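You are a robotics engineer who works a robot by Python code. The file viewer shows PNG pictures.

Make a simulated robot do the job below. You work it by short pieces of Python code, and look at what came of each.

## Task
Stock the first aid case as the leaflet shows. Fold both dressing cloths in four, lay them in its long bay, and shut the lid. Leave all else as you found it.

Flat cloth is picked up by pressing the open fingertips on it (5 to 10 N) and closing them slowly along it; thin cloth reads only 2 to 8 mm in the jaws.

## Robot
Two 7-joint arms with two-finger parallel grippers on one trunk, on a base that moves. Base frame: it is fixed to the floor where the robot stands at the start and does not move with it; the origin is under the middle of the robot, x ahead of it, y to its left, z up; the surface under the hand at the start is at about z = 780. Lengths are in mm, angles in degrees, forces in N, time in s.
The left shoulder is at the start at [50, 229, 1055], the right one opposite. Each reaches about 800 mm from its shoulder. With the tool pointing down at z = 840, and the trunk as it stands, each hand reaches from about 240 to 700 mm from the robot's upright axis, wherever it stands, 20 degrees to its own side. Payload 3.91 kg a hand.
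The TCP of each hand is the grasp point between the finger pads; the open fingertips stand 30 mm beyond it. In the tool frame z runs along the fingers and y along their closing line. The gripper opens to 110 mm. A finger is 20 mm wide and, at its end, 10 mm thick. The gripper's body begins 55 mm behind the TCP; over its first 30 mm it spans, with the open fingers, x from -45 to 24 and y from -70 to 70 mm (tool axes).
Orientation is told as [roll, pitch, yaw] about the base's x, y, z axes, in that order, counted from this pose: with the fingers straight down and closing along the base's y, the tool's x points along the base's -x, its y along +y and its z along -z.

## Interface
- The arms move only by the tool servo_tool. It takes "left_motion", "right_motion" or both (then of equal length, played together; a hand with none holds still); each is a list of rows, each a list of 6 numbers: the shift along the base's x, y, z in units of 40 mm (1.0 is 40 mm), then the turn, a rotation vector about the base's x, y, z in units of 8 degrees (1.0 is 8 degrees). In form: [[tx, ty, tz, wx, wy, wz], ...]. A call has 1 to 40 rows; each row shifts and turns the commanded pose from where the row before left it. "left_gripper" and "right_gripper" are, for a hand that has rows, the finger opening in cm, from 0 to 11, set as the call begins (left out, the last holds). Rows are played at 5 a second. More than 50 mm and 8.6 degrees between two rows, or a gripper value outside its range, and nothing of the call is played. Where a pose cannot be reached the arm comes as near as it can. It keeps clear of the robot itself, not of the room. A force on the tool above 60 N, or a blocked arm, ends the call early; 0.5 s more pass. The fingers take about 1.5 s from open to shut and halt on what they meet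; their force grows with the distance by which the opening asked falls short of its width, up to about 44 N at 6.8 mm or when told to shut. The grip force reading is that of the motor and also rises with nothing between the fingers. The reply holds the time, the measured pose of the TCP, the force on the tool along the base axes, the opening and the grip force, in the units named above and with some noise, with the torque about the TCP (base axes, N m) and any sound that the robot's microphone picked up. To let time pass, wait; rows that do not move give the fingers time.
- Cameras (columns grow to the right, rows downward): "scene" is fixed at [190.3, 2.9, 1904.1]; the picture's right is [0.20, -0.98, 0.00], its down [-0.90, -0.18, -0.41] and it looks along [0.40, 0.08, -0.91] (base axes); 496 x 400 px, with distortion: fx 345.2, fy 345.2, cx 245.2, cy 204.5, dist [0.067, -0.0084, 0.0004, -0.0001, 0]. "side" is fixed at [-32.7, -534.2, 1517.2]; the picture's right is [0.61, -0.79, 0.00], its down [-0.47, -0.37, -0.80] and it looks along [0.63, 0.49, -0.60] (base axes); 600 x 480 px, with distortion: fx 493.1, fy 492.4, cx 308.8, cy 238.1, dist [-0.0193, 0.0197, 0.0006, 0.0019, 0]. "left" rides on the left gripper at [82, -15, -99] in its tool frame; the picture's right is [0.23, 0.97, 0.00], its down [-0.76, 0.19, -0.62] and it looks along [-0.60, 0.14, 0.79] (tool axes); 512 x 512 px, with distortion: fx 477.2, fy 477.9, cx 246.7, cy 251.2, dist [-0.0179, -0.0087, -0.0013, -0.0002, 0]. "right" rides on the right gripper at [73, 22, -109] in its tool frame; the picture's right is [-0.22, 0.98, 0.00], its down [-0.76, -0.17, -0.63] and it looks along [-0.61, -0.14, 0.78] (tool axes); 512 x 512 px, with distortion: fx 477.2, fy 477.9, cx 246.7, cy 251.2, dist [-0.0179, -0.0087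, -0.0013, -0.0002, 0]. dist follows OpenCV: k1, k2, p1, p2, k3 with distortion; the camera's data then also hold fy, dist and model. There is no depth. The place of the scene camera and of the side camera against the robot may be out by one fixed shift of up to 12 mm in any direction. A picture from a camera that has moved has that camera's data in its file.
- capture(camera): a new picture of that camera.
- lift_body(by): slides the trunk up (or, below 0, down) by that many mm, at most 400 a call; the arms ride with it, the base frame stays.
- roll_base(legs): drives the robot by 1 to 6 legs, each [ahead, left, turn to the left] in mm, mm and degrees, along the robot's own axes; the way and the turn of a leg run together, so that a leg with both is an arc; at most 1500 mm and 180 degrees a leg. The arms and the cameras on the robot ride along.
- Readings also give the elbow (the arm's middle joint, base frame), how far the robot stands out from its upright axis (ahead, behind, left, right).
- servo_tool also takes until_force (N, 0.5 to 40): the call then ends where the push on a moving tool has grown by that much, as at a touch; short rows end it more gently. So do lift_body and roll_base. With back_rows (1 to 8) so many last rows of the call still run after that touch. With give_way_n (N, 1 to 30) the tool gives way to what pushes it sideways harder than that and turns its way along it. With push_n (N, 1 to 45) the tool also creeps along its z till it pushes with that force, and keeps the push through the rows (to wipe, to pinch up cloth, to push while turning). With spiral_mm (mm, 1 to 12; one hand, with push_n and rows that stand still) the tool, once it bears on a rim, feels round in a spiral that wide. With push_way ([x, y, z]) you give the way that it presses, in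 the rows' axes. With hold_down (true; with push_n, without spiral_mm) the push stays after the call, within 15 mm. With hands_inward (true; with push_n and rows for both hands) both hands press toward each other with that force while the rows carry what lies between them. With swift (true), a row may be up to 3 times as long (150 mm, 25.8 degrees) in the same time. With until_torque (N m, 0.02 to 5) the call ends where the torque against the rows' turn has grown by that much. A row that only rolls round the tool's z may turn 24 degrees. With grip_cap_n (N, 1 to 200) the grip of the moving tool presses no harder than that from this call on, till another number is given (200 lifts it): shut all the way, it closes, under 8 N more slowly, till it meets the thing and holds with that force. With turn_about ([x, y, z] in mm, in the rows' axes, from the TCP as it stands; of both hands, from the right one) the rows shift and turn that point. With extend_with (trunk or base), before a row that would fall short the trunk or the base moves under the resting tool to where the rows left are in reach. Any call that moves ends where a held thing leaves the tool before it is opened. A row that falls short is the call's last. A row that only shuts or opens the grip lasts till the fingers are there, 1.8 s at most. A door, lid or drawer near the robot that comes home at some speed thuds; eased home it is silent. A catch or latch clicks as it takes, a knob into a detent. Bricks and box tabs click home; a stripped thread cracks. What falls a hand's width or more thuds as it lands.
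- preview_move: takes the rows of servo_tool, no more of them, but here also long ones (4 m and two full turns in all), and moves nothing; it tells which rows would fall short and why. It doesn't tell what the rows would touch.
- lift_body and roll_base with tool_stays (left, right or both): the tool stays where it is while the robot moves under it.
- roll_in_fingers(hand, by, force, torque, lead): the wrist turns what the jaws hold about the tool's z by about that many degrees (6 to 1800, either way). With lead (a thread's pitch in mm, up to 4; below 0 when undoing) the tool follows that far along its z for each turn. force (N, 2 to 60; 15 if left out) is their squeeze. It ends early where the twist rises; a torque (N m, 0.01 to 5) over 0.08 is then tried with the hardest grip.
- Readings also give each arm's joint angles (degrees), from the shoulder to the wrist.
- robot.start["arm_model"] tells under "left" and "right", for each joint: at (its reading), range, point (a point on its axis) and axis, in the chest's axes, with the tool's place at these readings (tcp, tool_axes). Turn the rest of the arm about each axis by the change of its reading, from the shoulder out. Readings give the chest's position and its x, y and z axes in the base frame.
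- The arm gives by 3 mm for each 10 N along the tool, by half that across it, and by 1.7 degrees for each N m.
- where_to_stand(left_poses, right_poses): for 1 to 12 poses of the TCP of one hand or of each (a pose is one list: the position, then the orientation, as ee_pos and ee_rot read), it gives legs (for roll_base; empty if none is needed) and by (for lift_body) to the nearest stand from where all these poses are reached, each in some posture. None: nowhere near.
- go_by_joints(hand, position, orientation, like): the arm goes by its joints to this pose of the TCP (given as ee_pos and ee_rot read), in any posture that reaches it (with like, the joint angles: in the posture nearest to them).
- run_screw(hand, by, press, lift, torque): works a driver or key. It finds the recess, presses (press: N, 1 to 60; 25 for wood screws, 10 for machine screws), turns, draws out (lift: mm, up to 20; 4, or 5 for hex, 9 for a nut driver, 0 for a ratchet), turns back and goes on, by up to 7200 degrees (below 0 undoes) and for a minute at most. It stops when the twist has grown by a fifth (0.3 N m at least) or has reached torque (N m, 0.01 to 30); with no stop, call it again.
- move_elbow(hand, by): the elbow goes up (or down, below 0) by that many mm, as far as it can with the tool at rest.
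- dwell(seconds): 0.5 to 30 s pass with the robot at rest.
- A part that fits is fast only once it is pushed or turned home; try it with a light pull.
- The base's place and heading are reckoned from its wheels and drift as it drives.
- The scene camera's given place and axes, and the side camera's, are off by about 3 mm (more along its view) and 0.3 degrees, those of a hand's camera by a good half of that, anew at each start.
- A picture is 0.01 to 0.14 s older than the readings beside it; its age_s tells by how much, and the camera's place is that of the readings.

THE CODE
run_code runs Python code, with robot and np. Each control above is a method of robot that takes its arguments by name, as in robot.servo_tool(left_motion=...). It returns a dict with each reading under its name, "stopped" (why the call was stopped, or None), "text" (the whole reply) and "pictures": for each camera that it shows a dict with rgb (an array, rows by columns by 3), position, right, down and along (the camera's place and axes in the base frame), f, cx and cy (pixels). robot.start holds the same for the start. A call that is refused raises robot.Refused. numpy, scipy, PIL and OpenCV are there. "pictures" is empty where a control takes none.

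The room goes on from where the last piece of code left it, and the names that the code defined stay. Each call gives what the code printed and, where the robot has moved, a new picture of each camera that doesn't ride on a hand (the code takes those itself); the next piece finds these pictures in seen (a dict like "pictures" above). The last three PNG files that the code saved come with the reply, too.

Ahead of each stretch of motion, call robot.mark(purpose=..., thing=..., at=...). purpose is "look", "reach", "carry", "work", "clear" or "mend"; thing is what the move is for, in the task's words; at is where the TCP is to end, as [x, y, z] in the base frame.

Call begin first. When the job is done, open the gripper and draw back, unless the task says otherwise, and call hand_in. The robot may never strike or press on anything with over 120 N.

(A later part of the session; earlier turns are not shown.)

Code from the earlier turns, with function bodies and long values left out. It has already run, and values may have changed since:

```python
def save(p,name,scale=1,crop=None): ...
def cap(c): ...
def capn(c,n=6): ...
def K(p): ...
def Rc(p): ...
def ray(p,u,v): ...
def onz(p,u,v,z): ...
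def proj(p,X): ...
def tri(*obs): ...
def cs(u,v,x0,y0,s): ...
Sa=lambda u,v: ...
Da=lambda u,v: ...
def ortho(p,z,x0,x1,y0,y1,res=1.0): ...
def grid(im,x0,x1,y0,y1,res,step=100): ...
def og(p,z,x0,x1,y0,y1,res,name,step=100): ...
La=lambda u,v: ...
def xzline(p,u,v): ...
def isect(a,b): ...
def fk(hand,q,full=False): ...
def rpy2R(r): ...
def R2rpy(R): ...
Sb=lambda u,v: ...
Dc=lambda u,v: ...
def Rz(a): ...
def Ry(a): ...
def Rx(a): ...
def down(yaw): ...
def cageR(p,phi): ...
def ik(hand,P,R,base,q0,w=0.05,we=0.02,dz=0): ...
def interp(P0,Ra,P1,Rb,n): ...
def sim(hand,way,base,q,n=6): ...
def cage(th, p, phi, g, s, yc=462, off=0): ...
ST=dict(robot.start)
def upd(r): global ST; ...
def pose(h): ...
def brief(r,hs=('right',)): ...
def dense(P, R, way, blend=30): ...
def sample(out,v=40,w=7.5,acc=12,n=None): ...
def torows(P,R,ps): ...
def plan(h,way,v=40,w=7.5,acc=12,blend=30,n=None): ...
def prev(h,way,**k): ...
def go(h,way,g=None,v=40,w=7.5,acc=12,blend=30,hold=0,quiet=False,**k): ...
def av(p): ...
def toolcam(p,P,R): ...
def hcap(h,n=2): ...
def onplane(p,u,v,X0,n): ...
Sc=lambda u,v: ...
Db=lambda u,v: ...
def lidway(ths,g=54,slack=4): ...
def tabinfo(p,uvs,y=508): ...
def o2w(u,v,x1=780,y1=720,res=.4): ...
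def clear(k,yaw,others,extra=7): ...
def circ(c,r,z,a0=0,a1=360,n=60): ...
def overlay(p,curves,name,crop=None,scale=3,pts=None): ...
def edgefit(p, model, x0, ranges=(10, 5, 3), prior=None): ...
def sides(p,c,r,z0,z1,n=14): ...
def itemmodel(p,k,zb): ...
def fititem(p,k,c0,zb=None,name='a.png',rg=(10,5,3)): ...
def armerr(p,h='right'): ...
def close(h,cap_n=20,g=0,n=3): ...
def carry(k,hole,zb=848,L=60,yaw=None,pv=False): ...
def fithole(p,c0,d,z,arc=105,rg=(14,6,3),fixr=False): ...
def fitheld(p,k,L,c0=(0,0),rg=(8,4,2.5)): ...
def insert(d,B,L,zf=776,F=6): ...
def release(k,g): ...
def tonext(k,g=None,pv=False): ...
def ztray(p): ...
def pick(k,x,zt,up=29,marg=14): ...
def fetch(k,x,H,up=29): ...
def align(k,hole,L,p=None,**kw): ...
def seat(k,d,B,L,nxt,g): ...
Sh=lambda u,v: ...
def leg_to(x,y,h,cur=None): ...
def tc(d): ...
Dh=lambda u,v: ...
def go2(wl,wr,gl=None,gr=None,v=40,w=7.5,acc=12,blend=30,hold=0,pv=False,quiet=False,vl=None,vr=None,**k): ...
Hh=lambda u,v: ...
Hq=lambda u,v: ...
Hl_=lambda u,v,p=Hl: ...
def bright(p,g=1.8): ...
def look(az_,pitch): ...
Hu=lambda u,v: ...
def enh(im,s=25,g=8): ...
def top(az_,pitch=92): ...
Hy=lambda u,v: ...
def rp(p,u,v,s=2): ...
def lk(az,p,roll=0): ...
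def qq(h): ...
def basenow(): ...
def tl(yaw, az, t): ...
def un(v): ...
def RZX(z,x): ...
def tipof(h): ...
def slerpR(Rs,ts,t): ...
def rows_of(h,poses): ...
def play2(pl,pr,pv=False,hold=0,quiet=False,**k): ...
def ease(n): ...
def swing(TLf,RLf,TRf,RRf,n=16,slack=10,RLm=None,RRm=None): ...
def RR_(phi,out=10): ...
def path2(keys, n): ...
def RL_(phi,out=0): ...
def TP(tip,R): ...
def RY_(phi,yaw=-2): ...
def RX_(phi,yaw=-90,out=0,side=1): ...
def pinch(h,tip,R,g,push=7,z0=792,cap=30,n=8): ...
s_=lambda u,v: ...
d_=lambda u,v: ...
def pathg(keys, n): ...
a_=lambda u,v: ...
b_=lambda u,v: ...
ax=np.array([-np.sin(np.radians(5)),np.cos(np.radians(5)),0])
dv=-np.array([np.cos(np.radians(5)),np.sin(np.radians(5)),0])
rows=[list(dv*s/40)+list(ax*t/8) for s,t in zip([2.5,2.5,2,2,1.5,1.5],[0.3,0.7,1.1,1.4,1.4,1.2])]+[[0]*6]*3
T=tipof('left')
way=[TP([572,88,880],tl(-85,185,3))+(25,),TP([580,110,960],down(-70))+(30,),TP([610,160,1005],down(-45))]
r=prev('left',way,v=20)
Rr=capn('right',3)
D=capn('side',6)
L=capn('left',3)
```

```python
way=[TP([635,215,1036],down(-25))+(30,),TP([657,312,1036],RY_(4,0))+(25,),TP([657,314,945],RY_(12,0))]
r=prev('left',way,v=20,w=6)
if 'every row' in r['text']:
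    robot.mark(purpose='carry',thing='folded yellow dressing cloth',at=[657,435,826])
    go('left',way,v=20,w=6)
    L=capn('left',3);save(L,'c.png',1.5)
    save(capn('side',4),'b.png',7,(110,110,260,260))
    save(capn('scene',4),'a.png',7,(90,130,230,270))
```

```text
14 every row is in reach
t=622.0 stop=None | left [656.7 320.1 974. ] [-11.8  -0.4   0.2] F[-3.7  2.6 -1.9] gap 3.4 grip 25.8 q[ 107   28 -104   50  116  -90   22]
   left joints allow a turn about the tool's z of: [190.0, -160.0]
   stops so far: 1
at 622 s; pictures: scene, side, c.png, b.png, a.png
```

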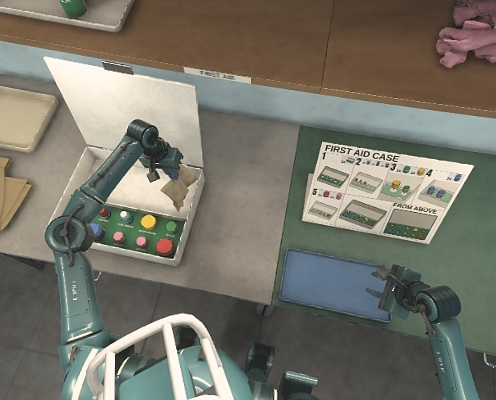

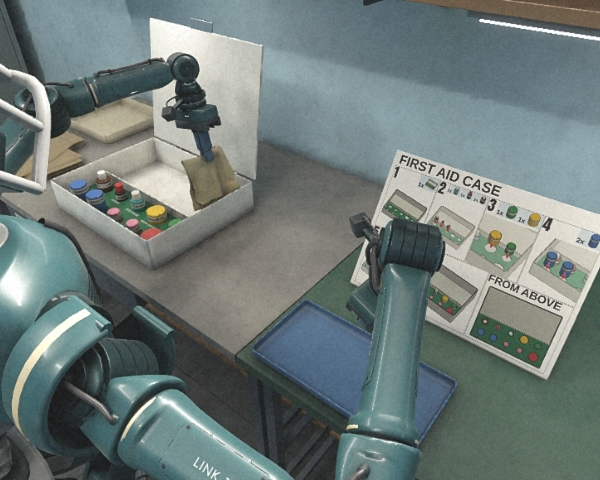

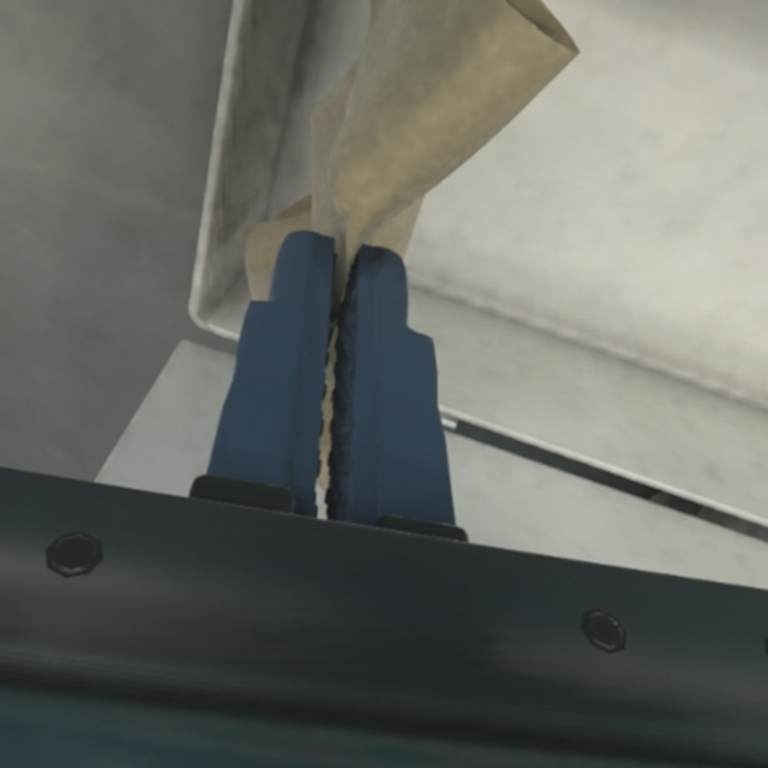

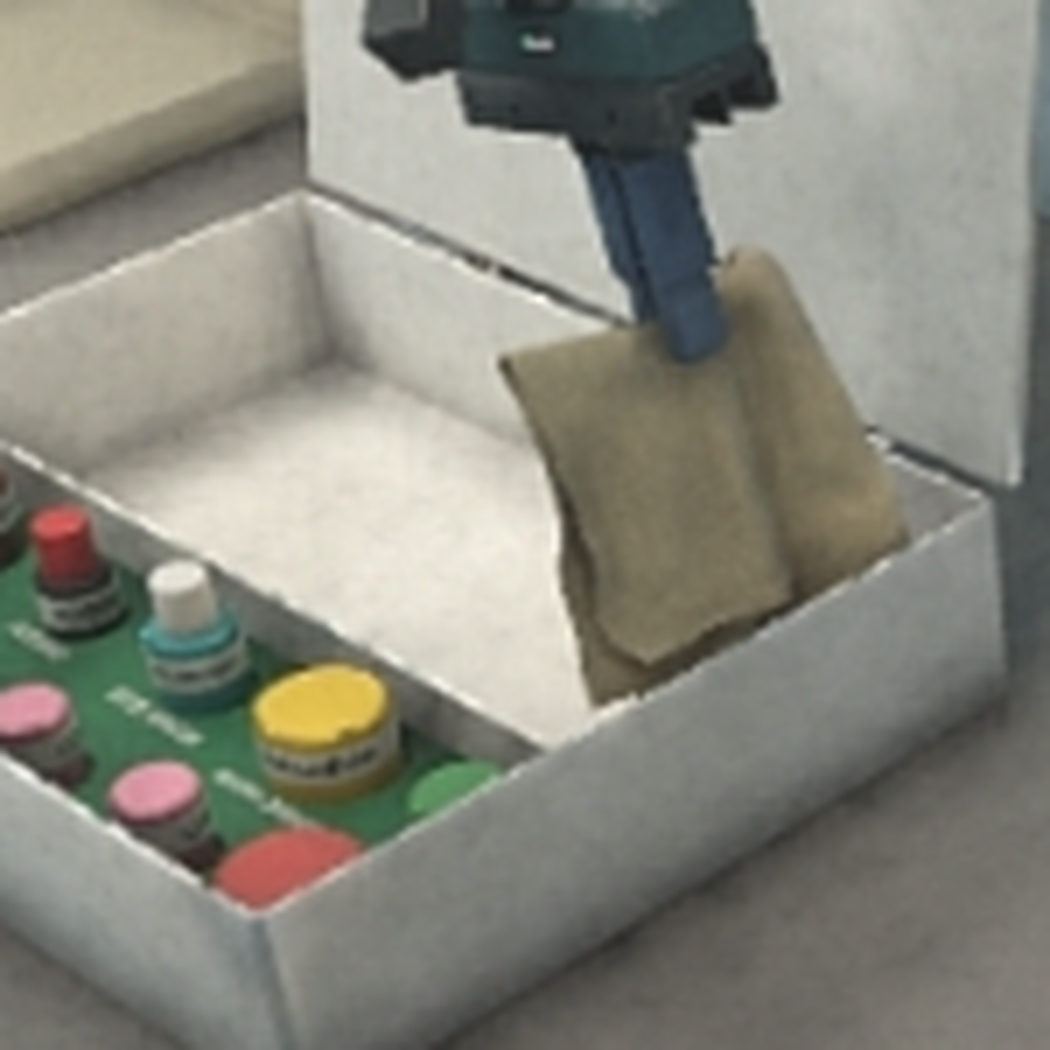

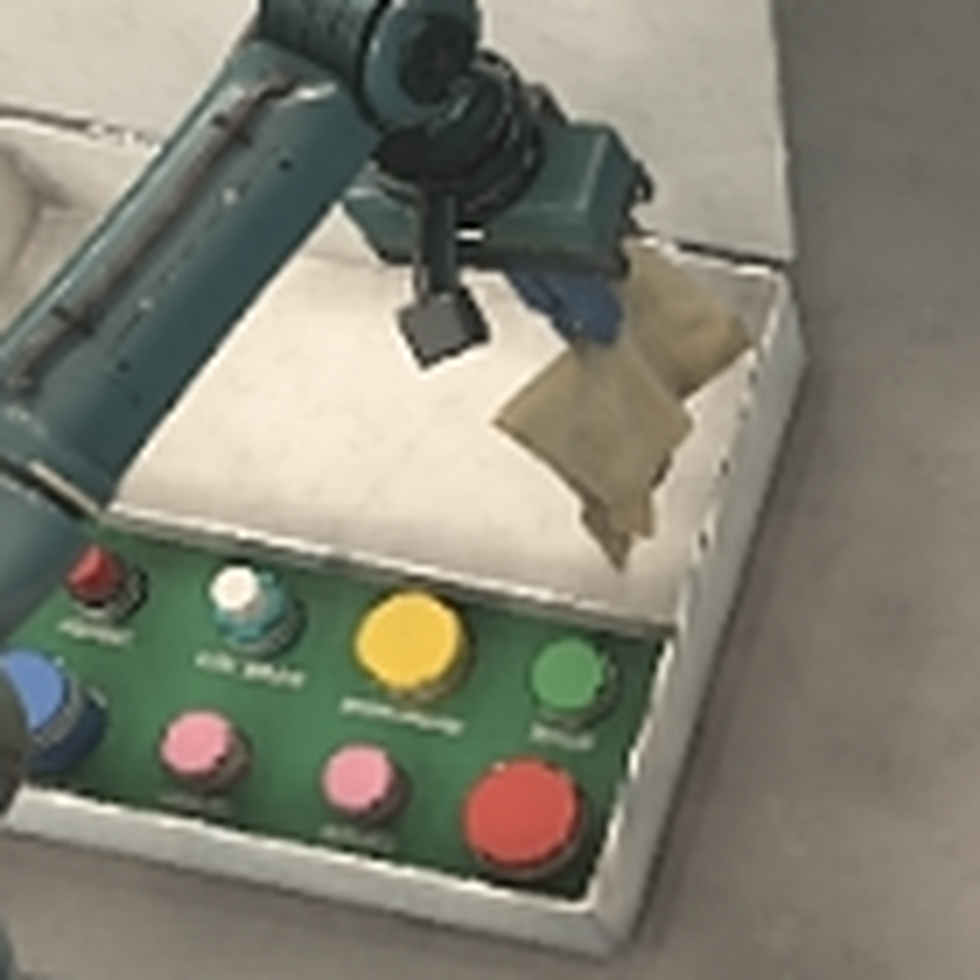

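```python
go('left',[TP([658,318,898],RY_(14,0))],v=8)
L=capn('left',3);save(L,'c.png',1.5)
save(capn('side',4),'b.png',7,(110,110,260,260))
save(capn('scene',4),'a.png',10,(120,145,220,245))
```

```text
t=624.0 stop=None | left [658.2 325.1 927.6] [-14.2   0.2   0. ] F[-3.7  2.9 -2.1] gap 3.4 grip 25.8 q[ 102   30 -104   52  116  -86   20]
   left joints allow a turn about the tool's z of: [190.0, -160.0]
   stops so far: 1
at 625 s; pictures: scene, side, c.png, b.png, a.png
```

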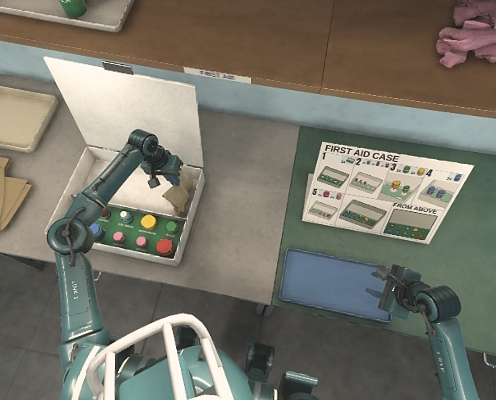

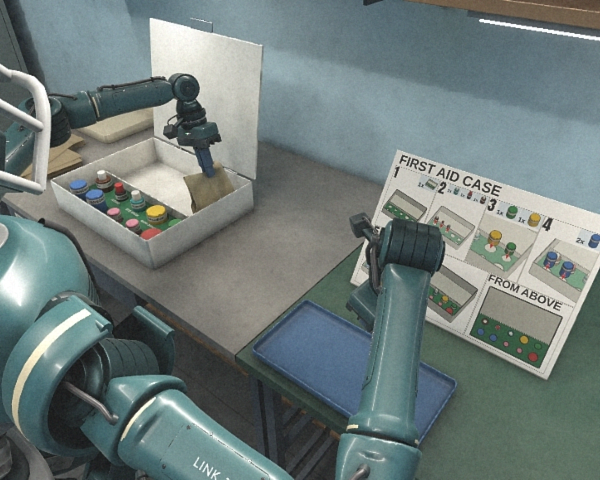

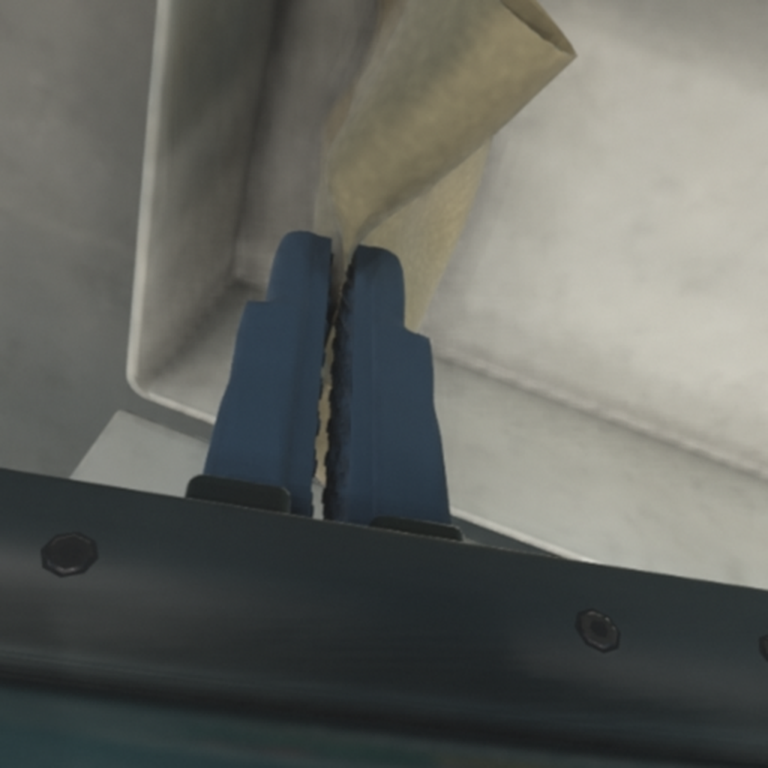

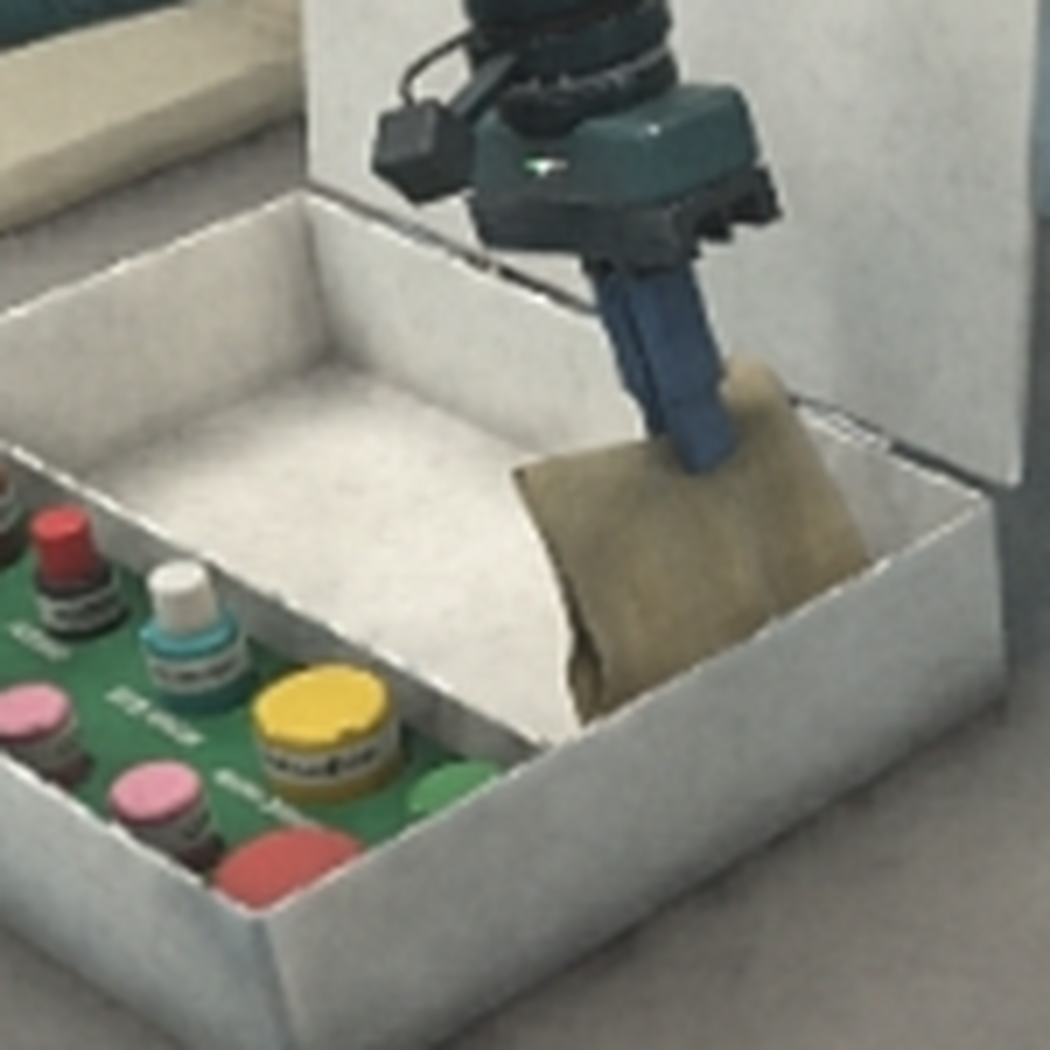

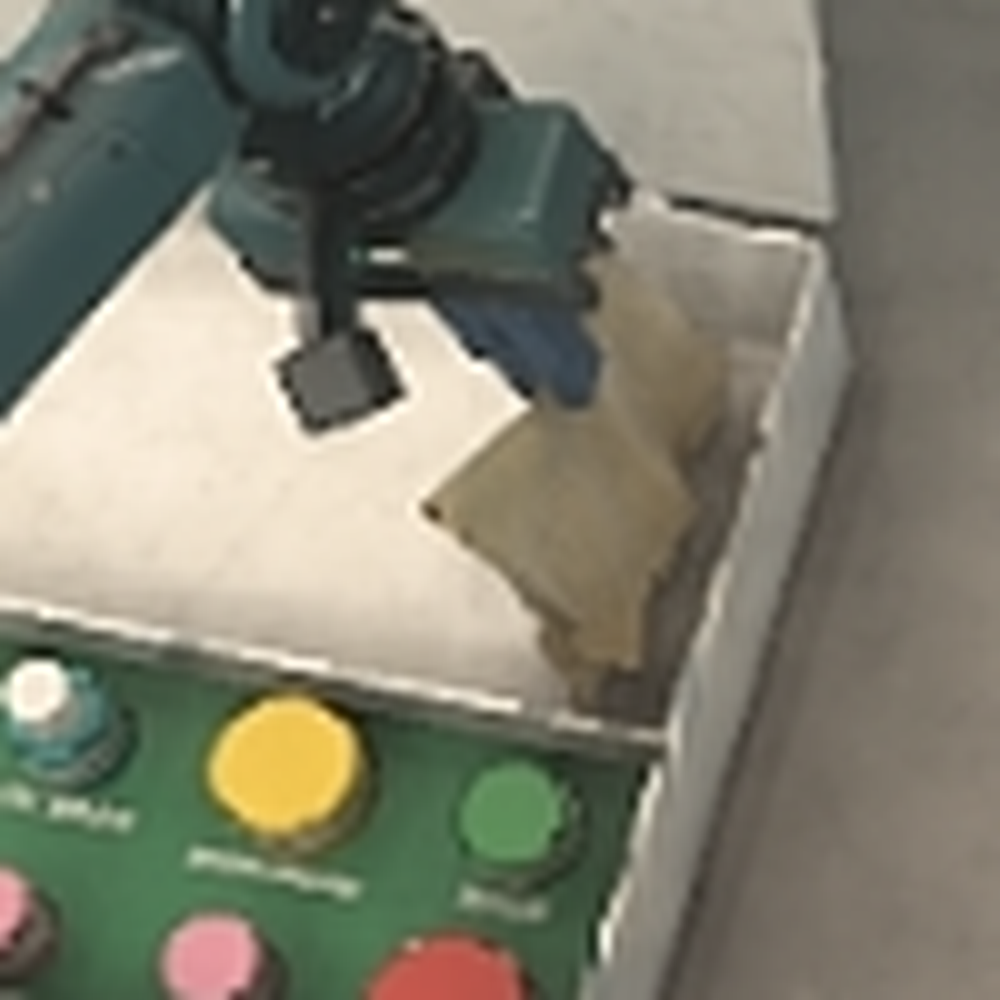

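```python
way=[TP([658,348,880],RY_(17,0))+(15,),TP([658,388,845],RY_(21,0))+(15,),TP([658,414,812],RY_(25,0))+(8,),TP([658,421,799],RY_(26,0))]
r=prev('left',way,v=11)
if 'every row' in r['text']:
    go('left',way,v=11)
    L=capn('left',3);save(L,'c.png',1.5)
    save(capn('side',4),'b.png',7,(110,110,260,260))
    S=capn('scene',4);og(S,790,540,780,240,500,0.3,'a.png',20)
```

```text
15 every row is in reach
t=628.0 stop=None | left [658.  434.5 826.1] [-25.9   0.   -0.1] F[-3.7  2.6 -1.7] gap 3.4 grip 25.9 q[ 87  35 -99  32 124 -85  -7]
   left joints allow a turn about the tool's z of: [160.0, -180.0]
   stops so far: 1
at 628 s; pictures: scene, side, c.png, b.png, a.png
```

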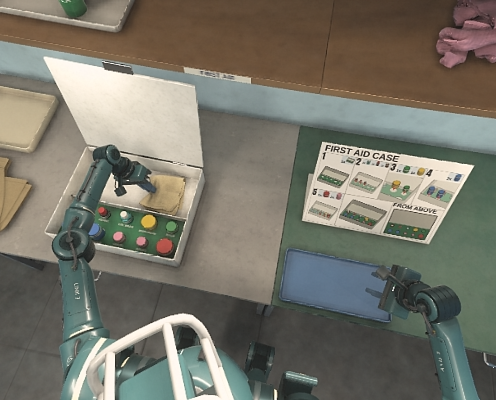

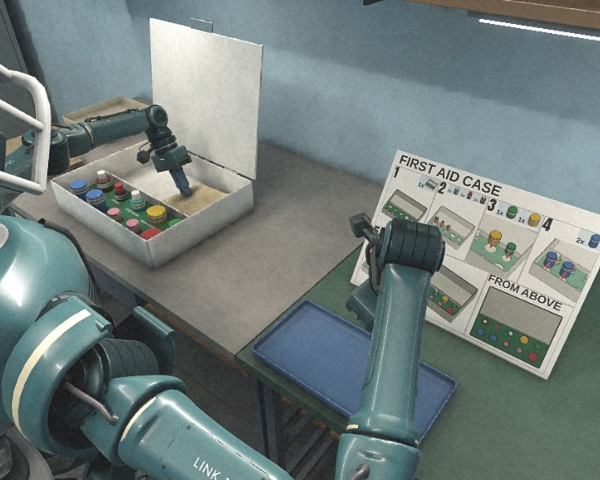

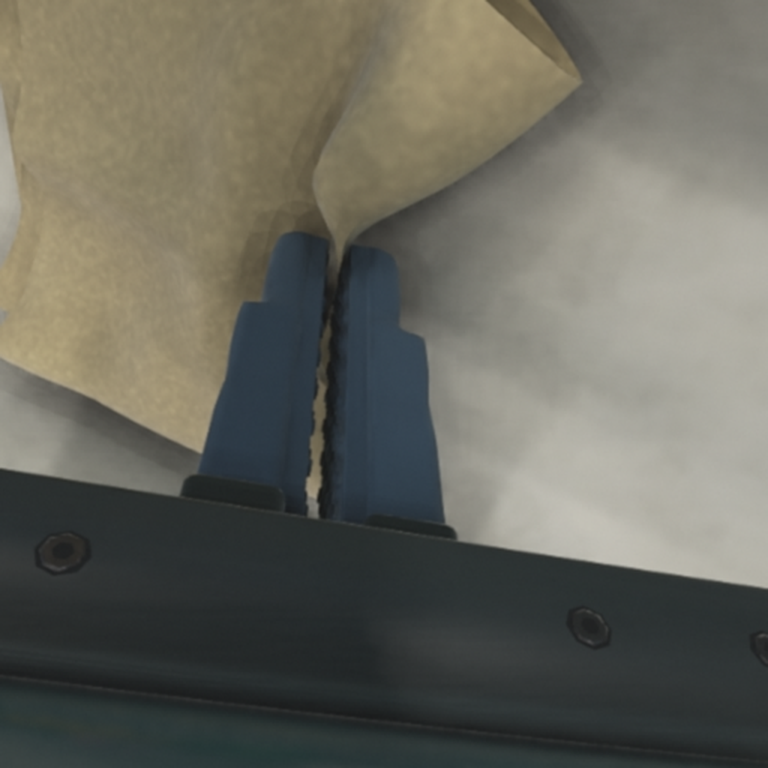

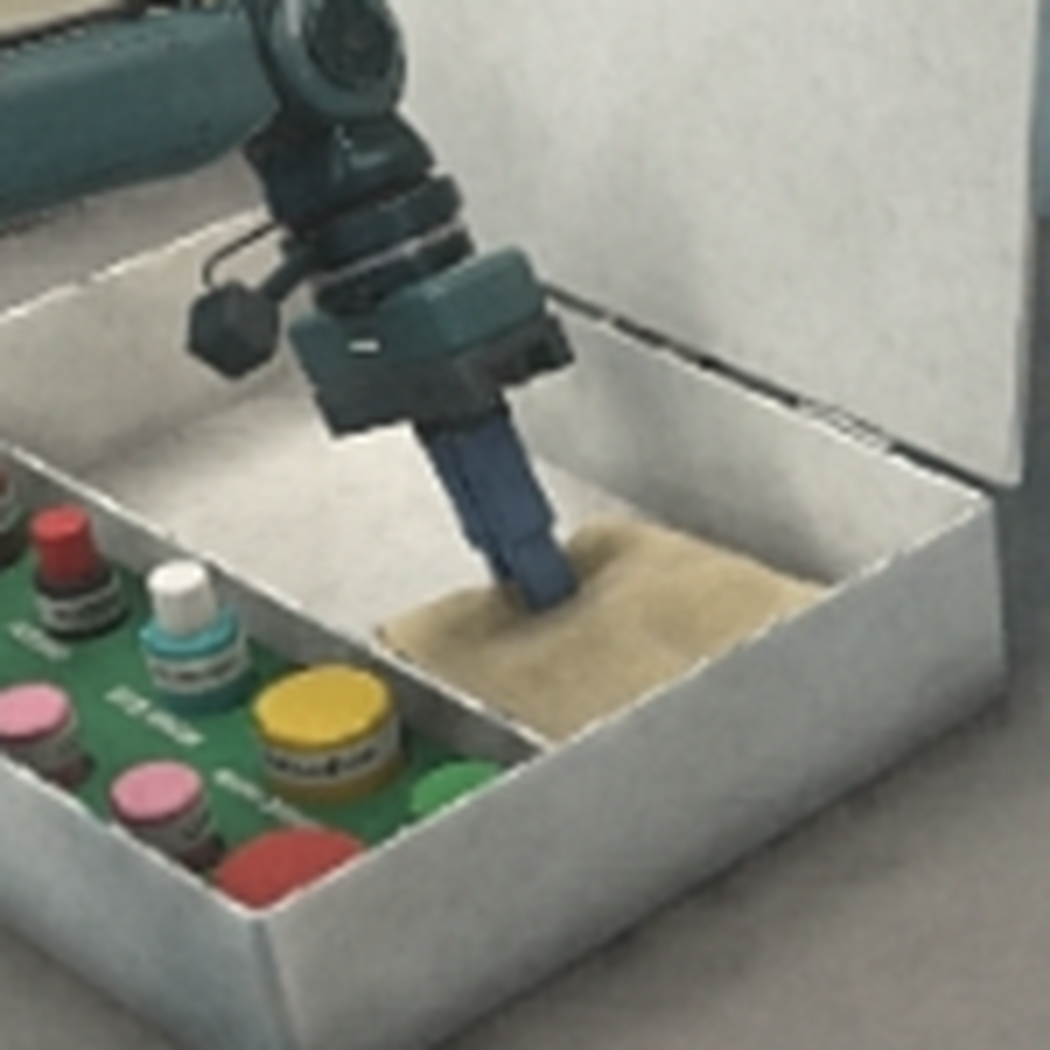

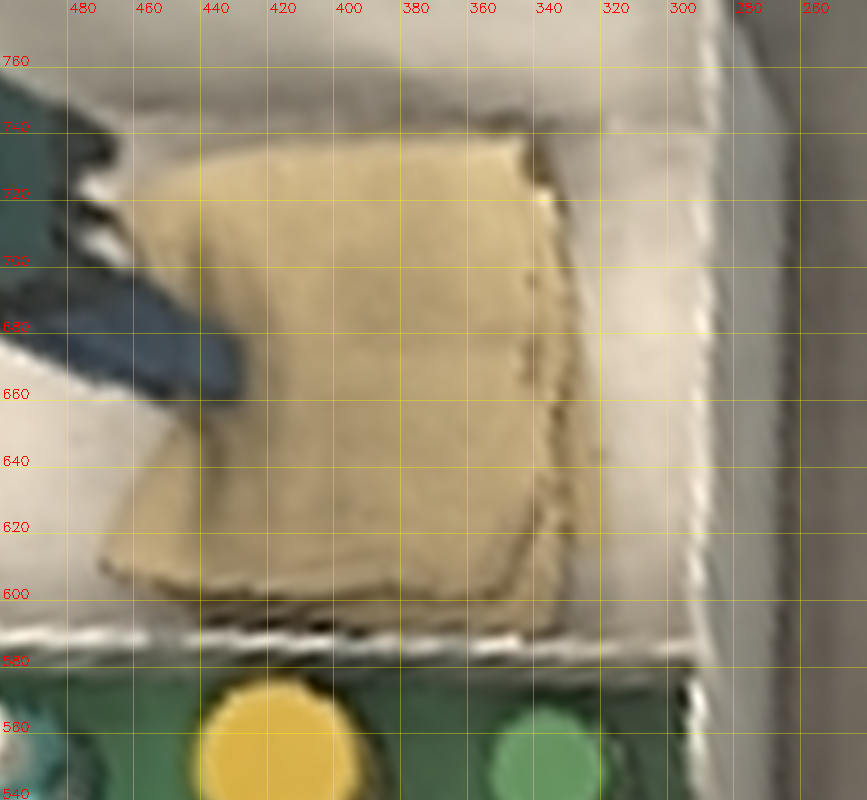

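```python
go('left',[TP([656,409,795],RY_(26,0))],v=6,quiet=True)
S=capn('scene',4);og(S,790,540,780,240,500,0.3,'b.png',20)
robot.mark(purpose='clear',thing='folded yellow dressing cloth',at=[640,490,930])
r=upd(robot.servo_tool(left_motion=[[0]*6]*2,left_gripper=2.6))
way=[TP([656,430,793],RY_(12,0))+(8,),TP([656,450,790],RY_(3,0))+(8,),TP([656,472,790],RY_(0,0))+(8,),TP([656,485,825],RY_(0,0))+(15,),TP([640,500,900],RY_(0,0))]
go('left',way,v=12)
L=capn('left',3);save(L,'c.png',1.5)
S=capn('scene',6);og(S,790,540,780,240,500,0.3,'a.png',20)
```

```text
t=633.8 stop=None | left [640.2 500.6 929.2] [-0.5  0.   0.2] F[-4.   2.8 -2.1] gap 26.4 grip 0.0 q[ 106   40 -112   46  107  -90    4]
   left joints allow a turn about the tool's z of: [170.0, -170.0]
   stops so far: 1
at 634 s; pictures: scene, side, b.png, c.png, a.png
```

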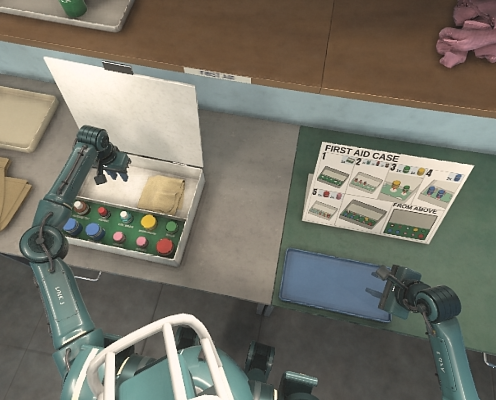

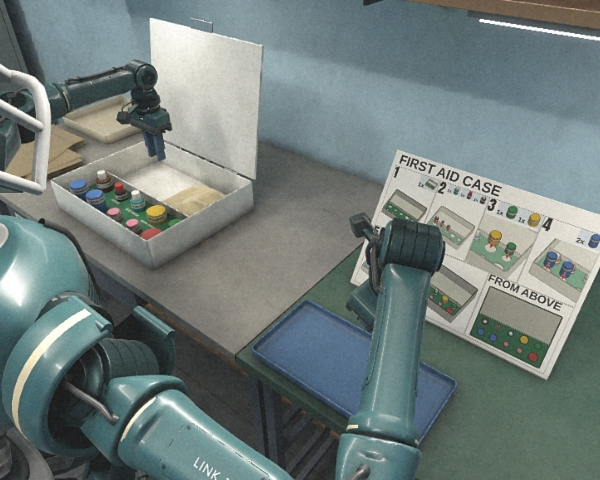

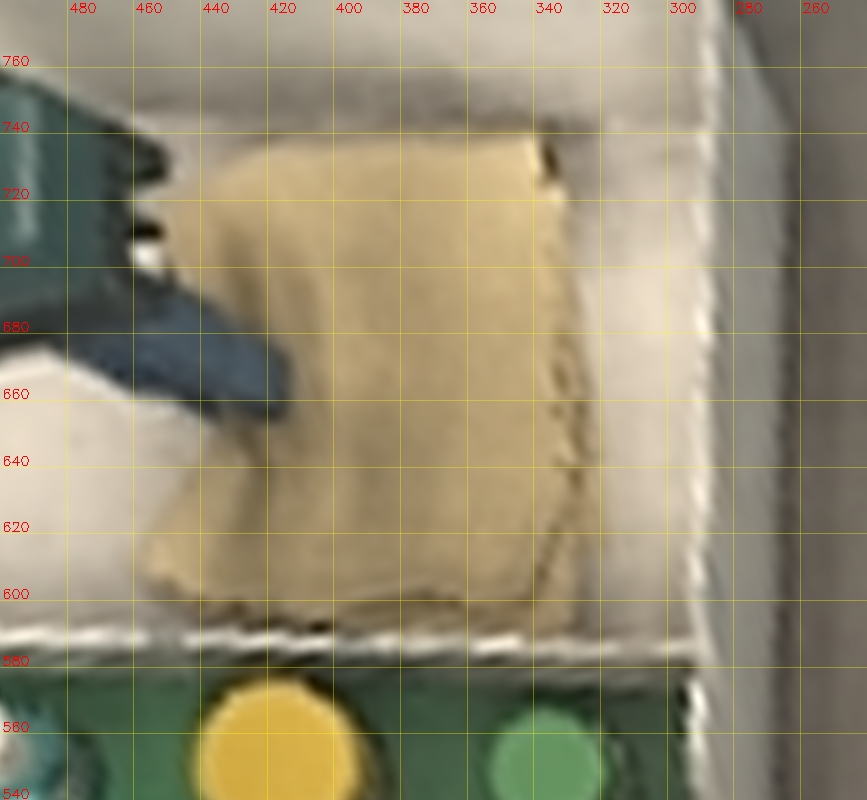

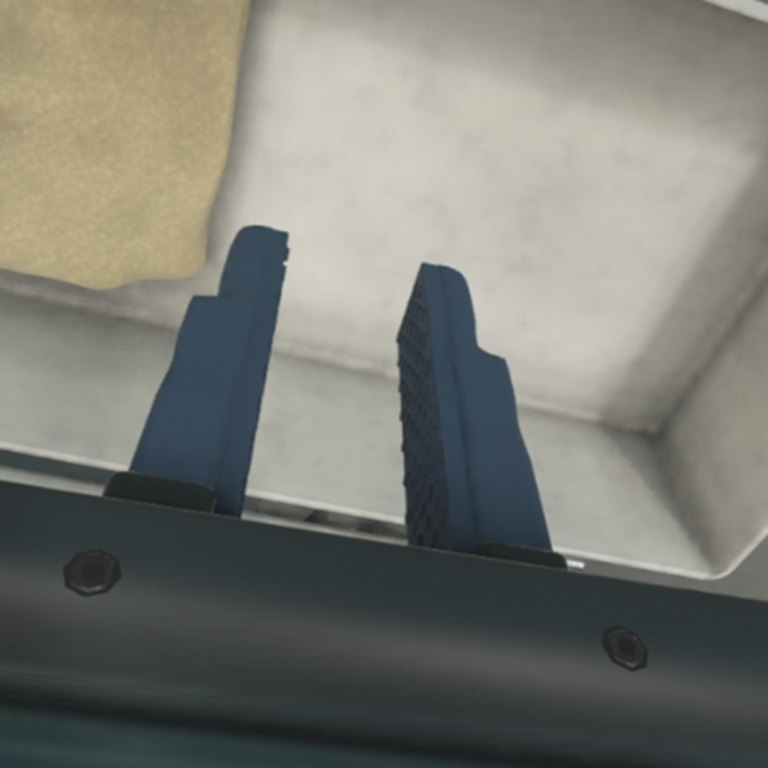

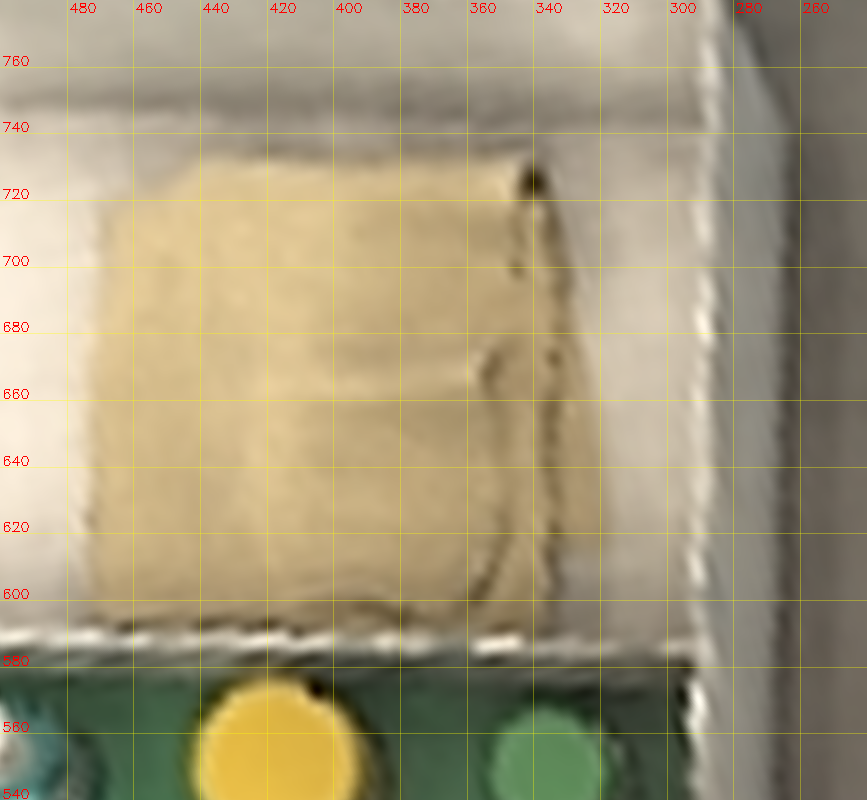

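```python
robot.mark(purpose='mend',thing='top layers of the yellow dressing cloth',at=[632,374,814])
R_=down(0)
go('left',[TP([633,396,835],R_)+(20,),TP([632,392,795],R_)],v=22,quiet=True)
go('left',[TP([632,392,775],R_)],v=3,until_force=1.5,quiet=True);T=tipof('left');print('touch',T,ST['left_force'] if 'left_force' in ST else '')
r=go('left',[TP([632,374,T[2]+0.2],R_)],v=4)
S=capn('scene',6);og(S,790,540,780,240,500,0.3,'a.png',20)
L=capn('left',3);save(L,'c.png',1.5)
```

```text
touch [631.4 391.8 787.1] [-0.1, 0.3, 1.1]
t=638.8 stop=None | left [633.  374.  817.4] [0.3 0.  0. ] F[-0.1  0.2  0.7] gap 26.4 grip 0.2 q[  97   35 -113   64  103  -76   26]
   left joints allow a turn about the tool's z of: [190.0, -150.0]
   stops so far: 1
at 639 s; pictures: scene, side, a.png, c.png
```

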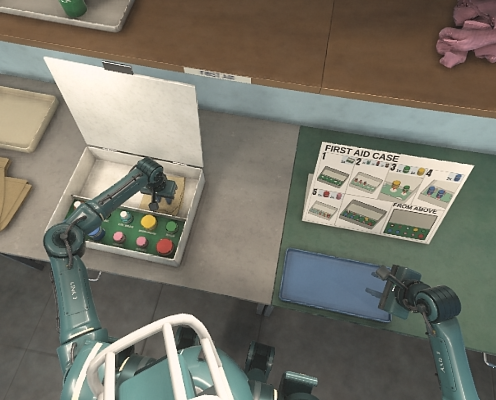

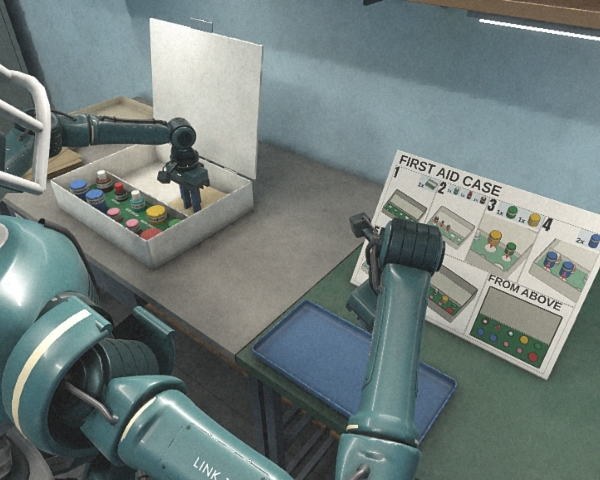

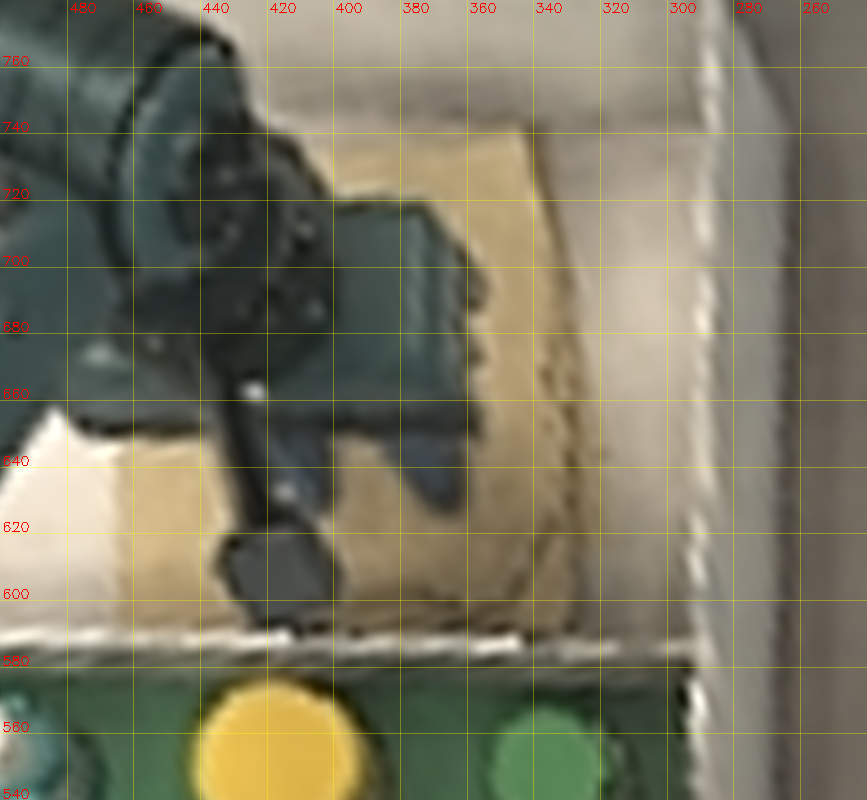

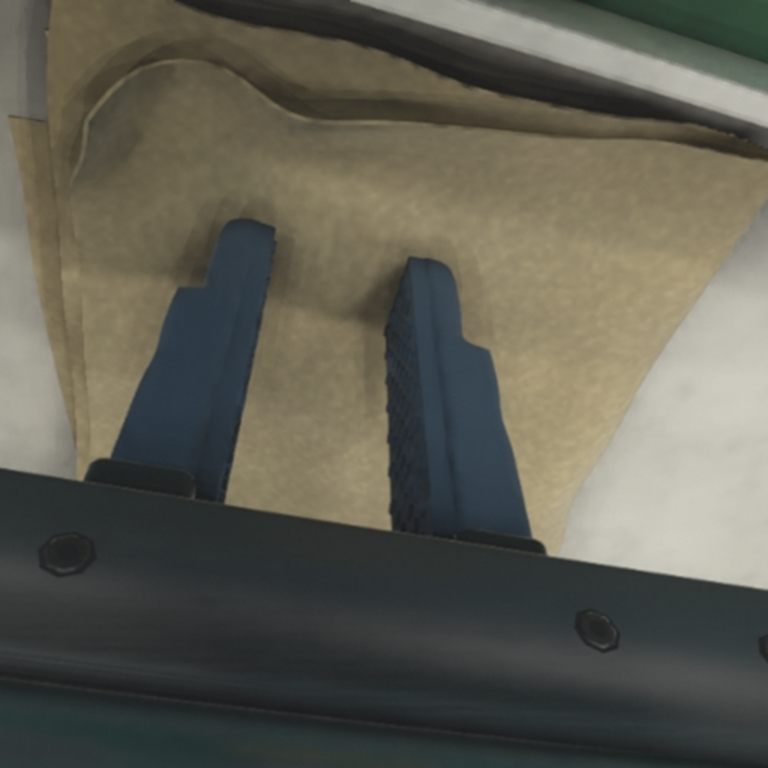

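```python
robot.mark(purpose='clear',thing='folded yellow dressing cloth',at=[600,420,1000])
go('left',[TP([633,374,830],down(0))+(15,),TP([600,420,970],down(0))],v=25)
S=capn('scene',6);og(S,790,540,780,240,500,0.3,'a.png',20)
S0=robot.start['pictures']['scene'];D0=robot.start['pictures']['side']
og(S0,787,330,1080,400,1150,0.8,'b.png',100)
save(D0,'c.png',5,(20,40,240,220))
```

```text
t=641.2 stop=None | left [599.1 420.6 999.8] [ 0.  -0.3 -0.1] F[ 0.  -0.1 -0.1] gap 26.4 grip 0.1 q[ 116   43 -110   68  108  -96   22]
   left joints allow a turn about the tool's z of: [190.0, -150.0]
   stops so far: 1
at 641 s; pictures: scene, side, a.png, b.png, c.png
```

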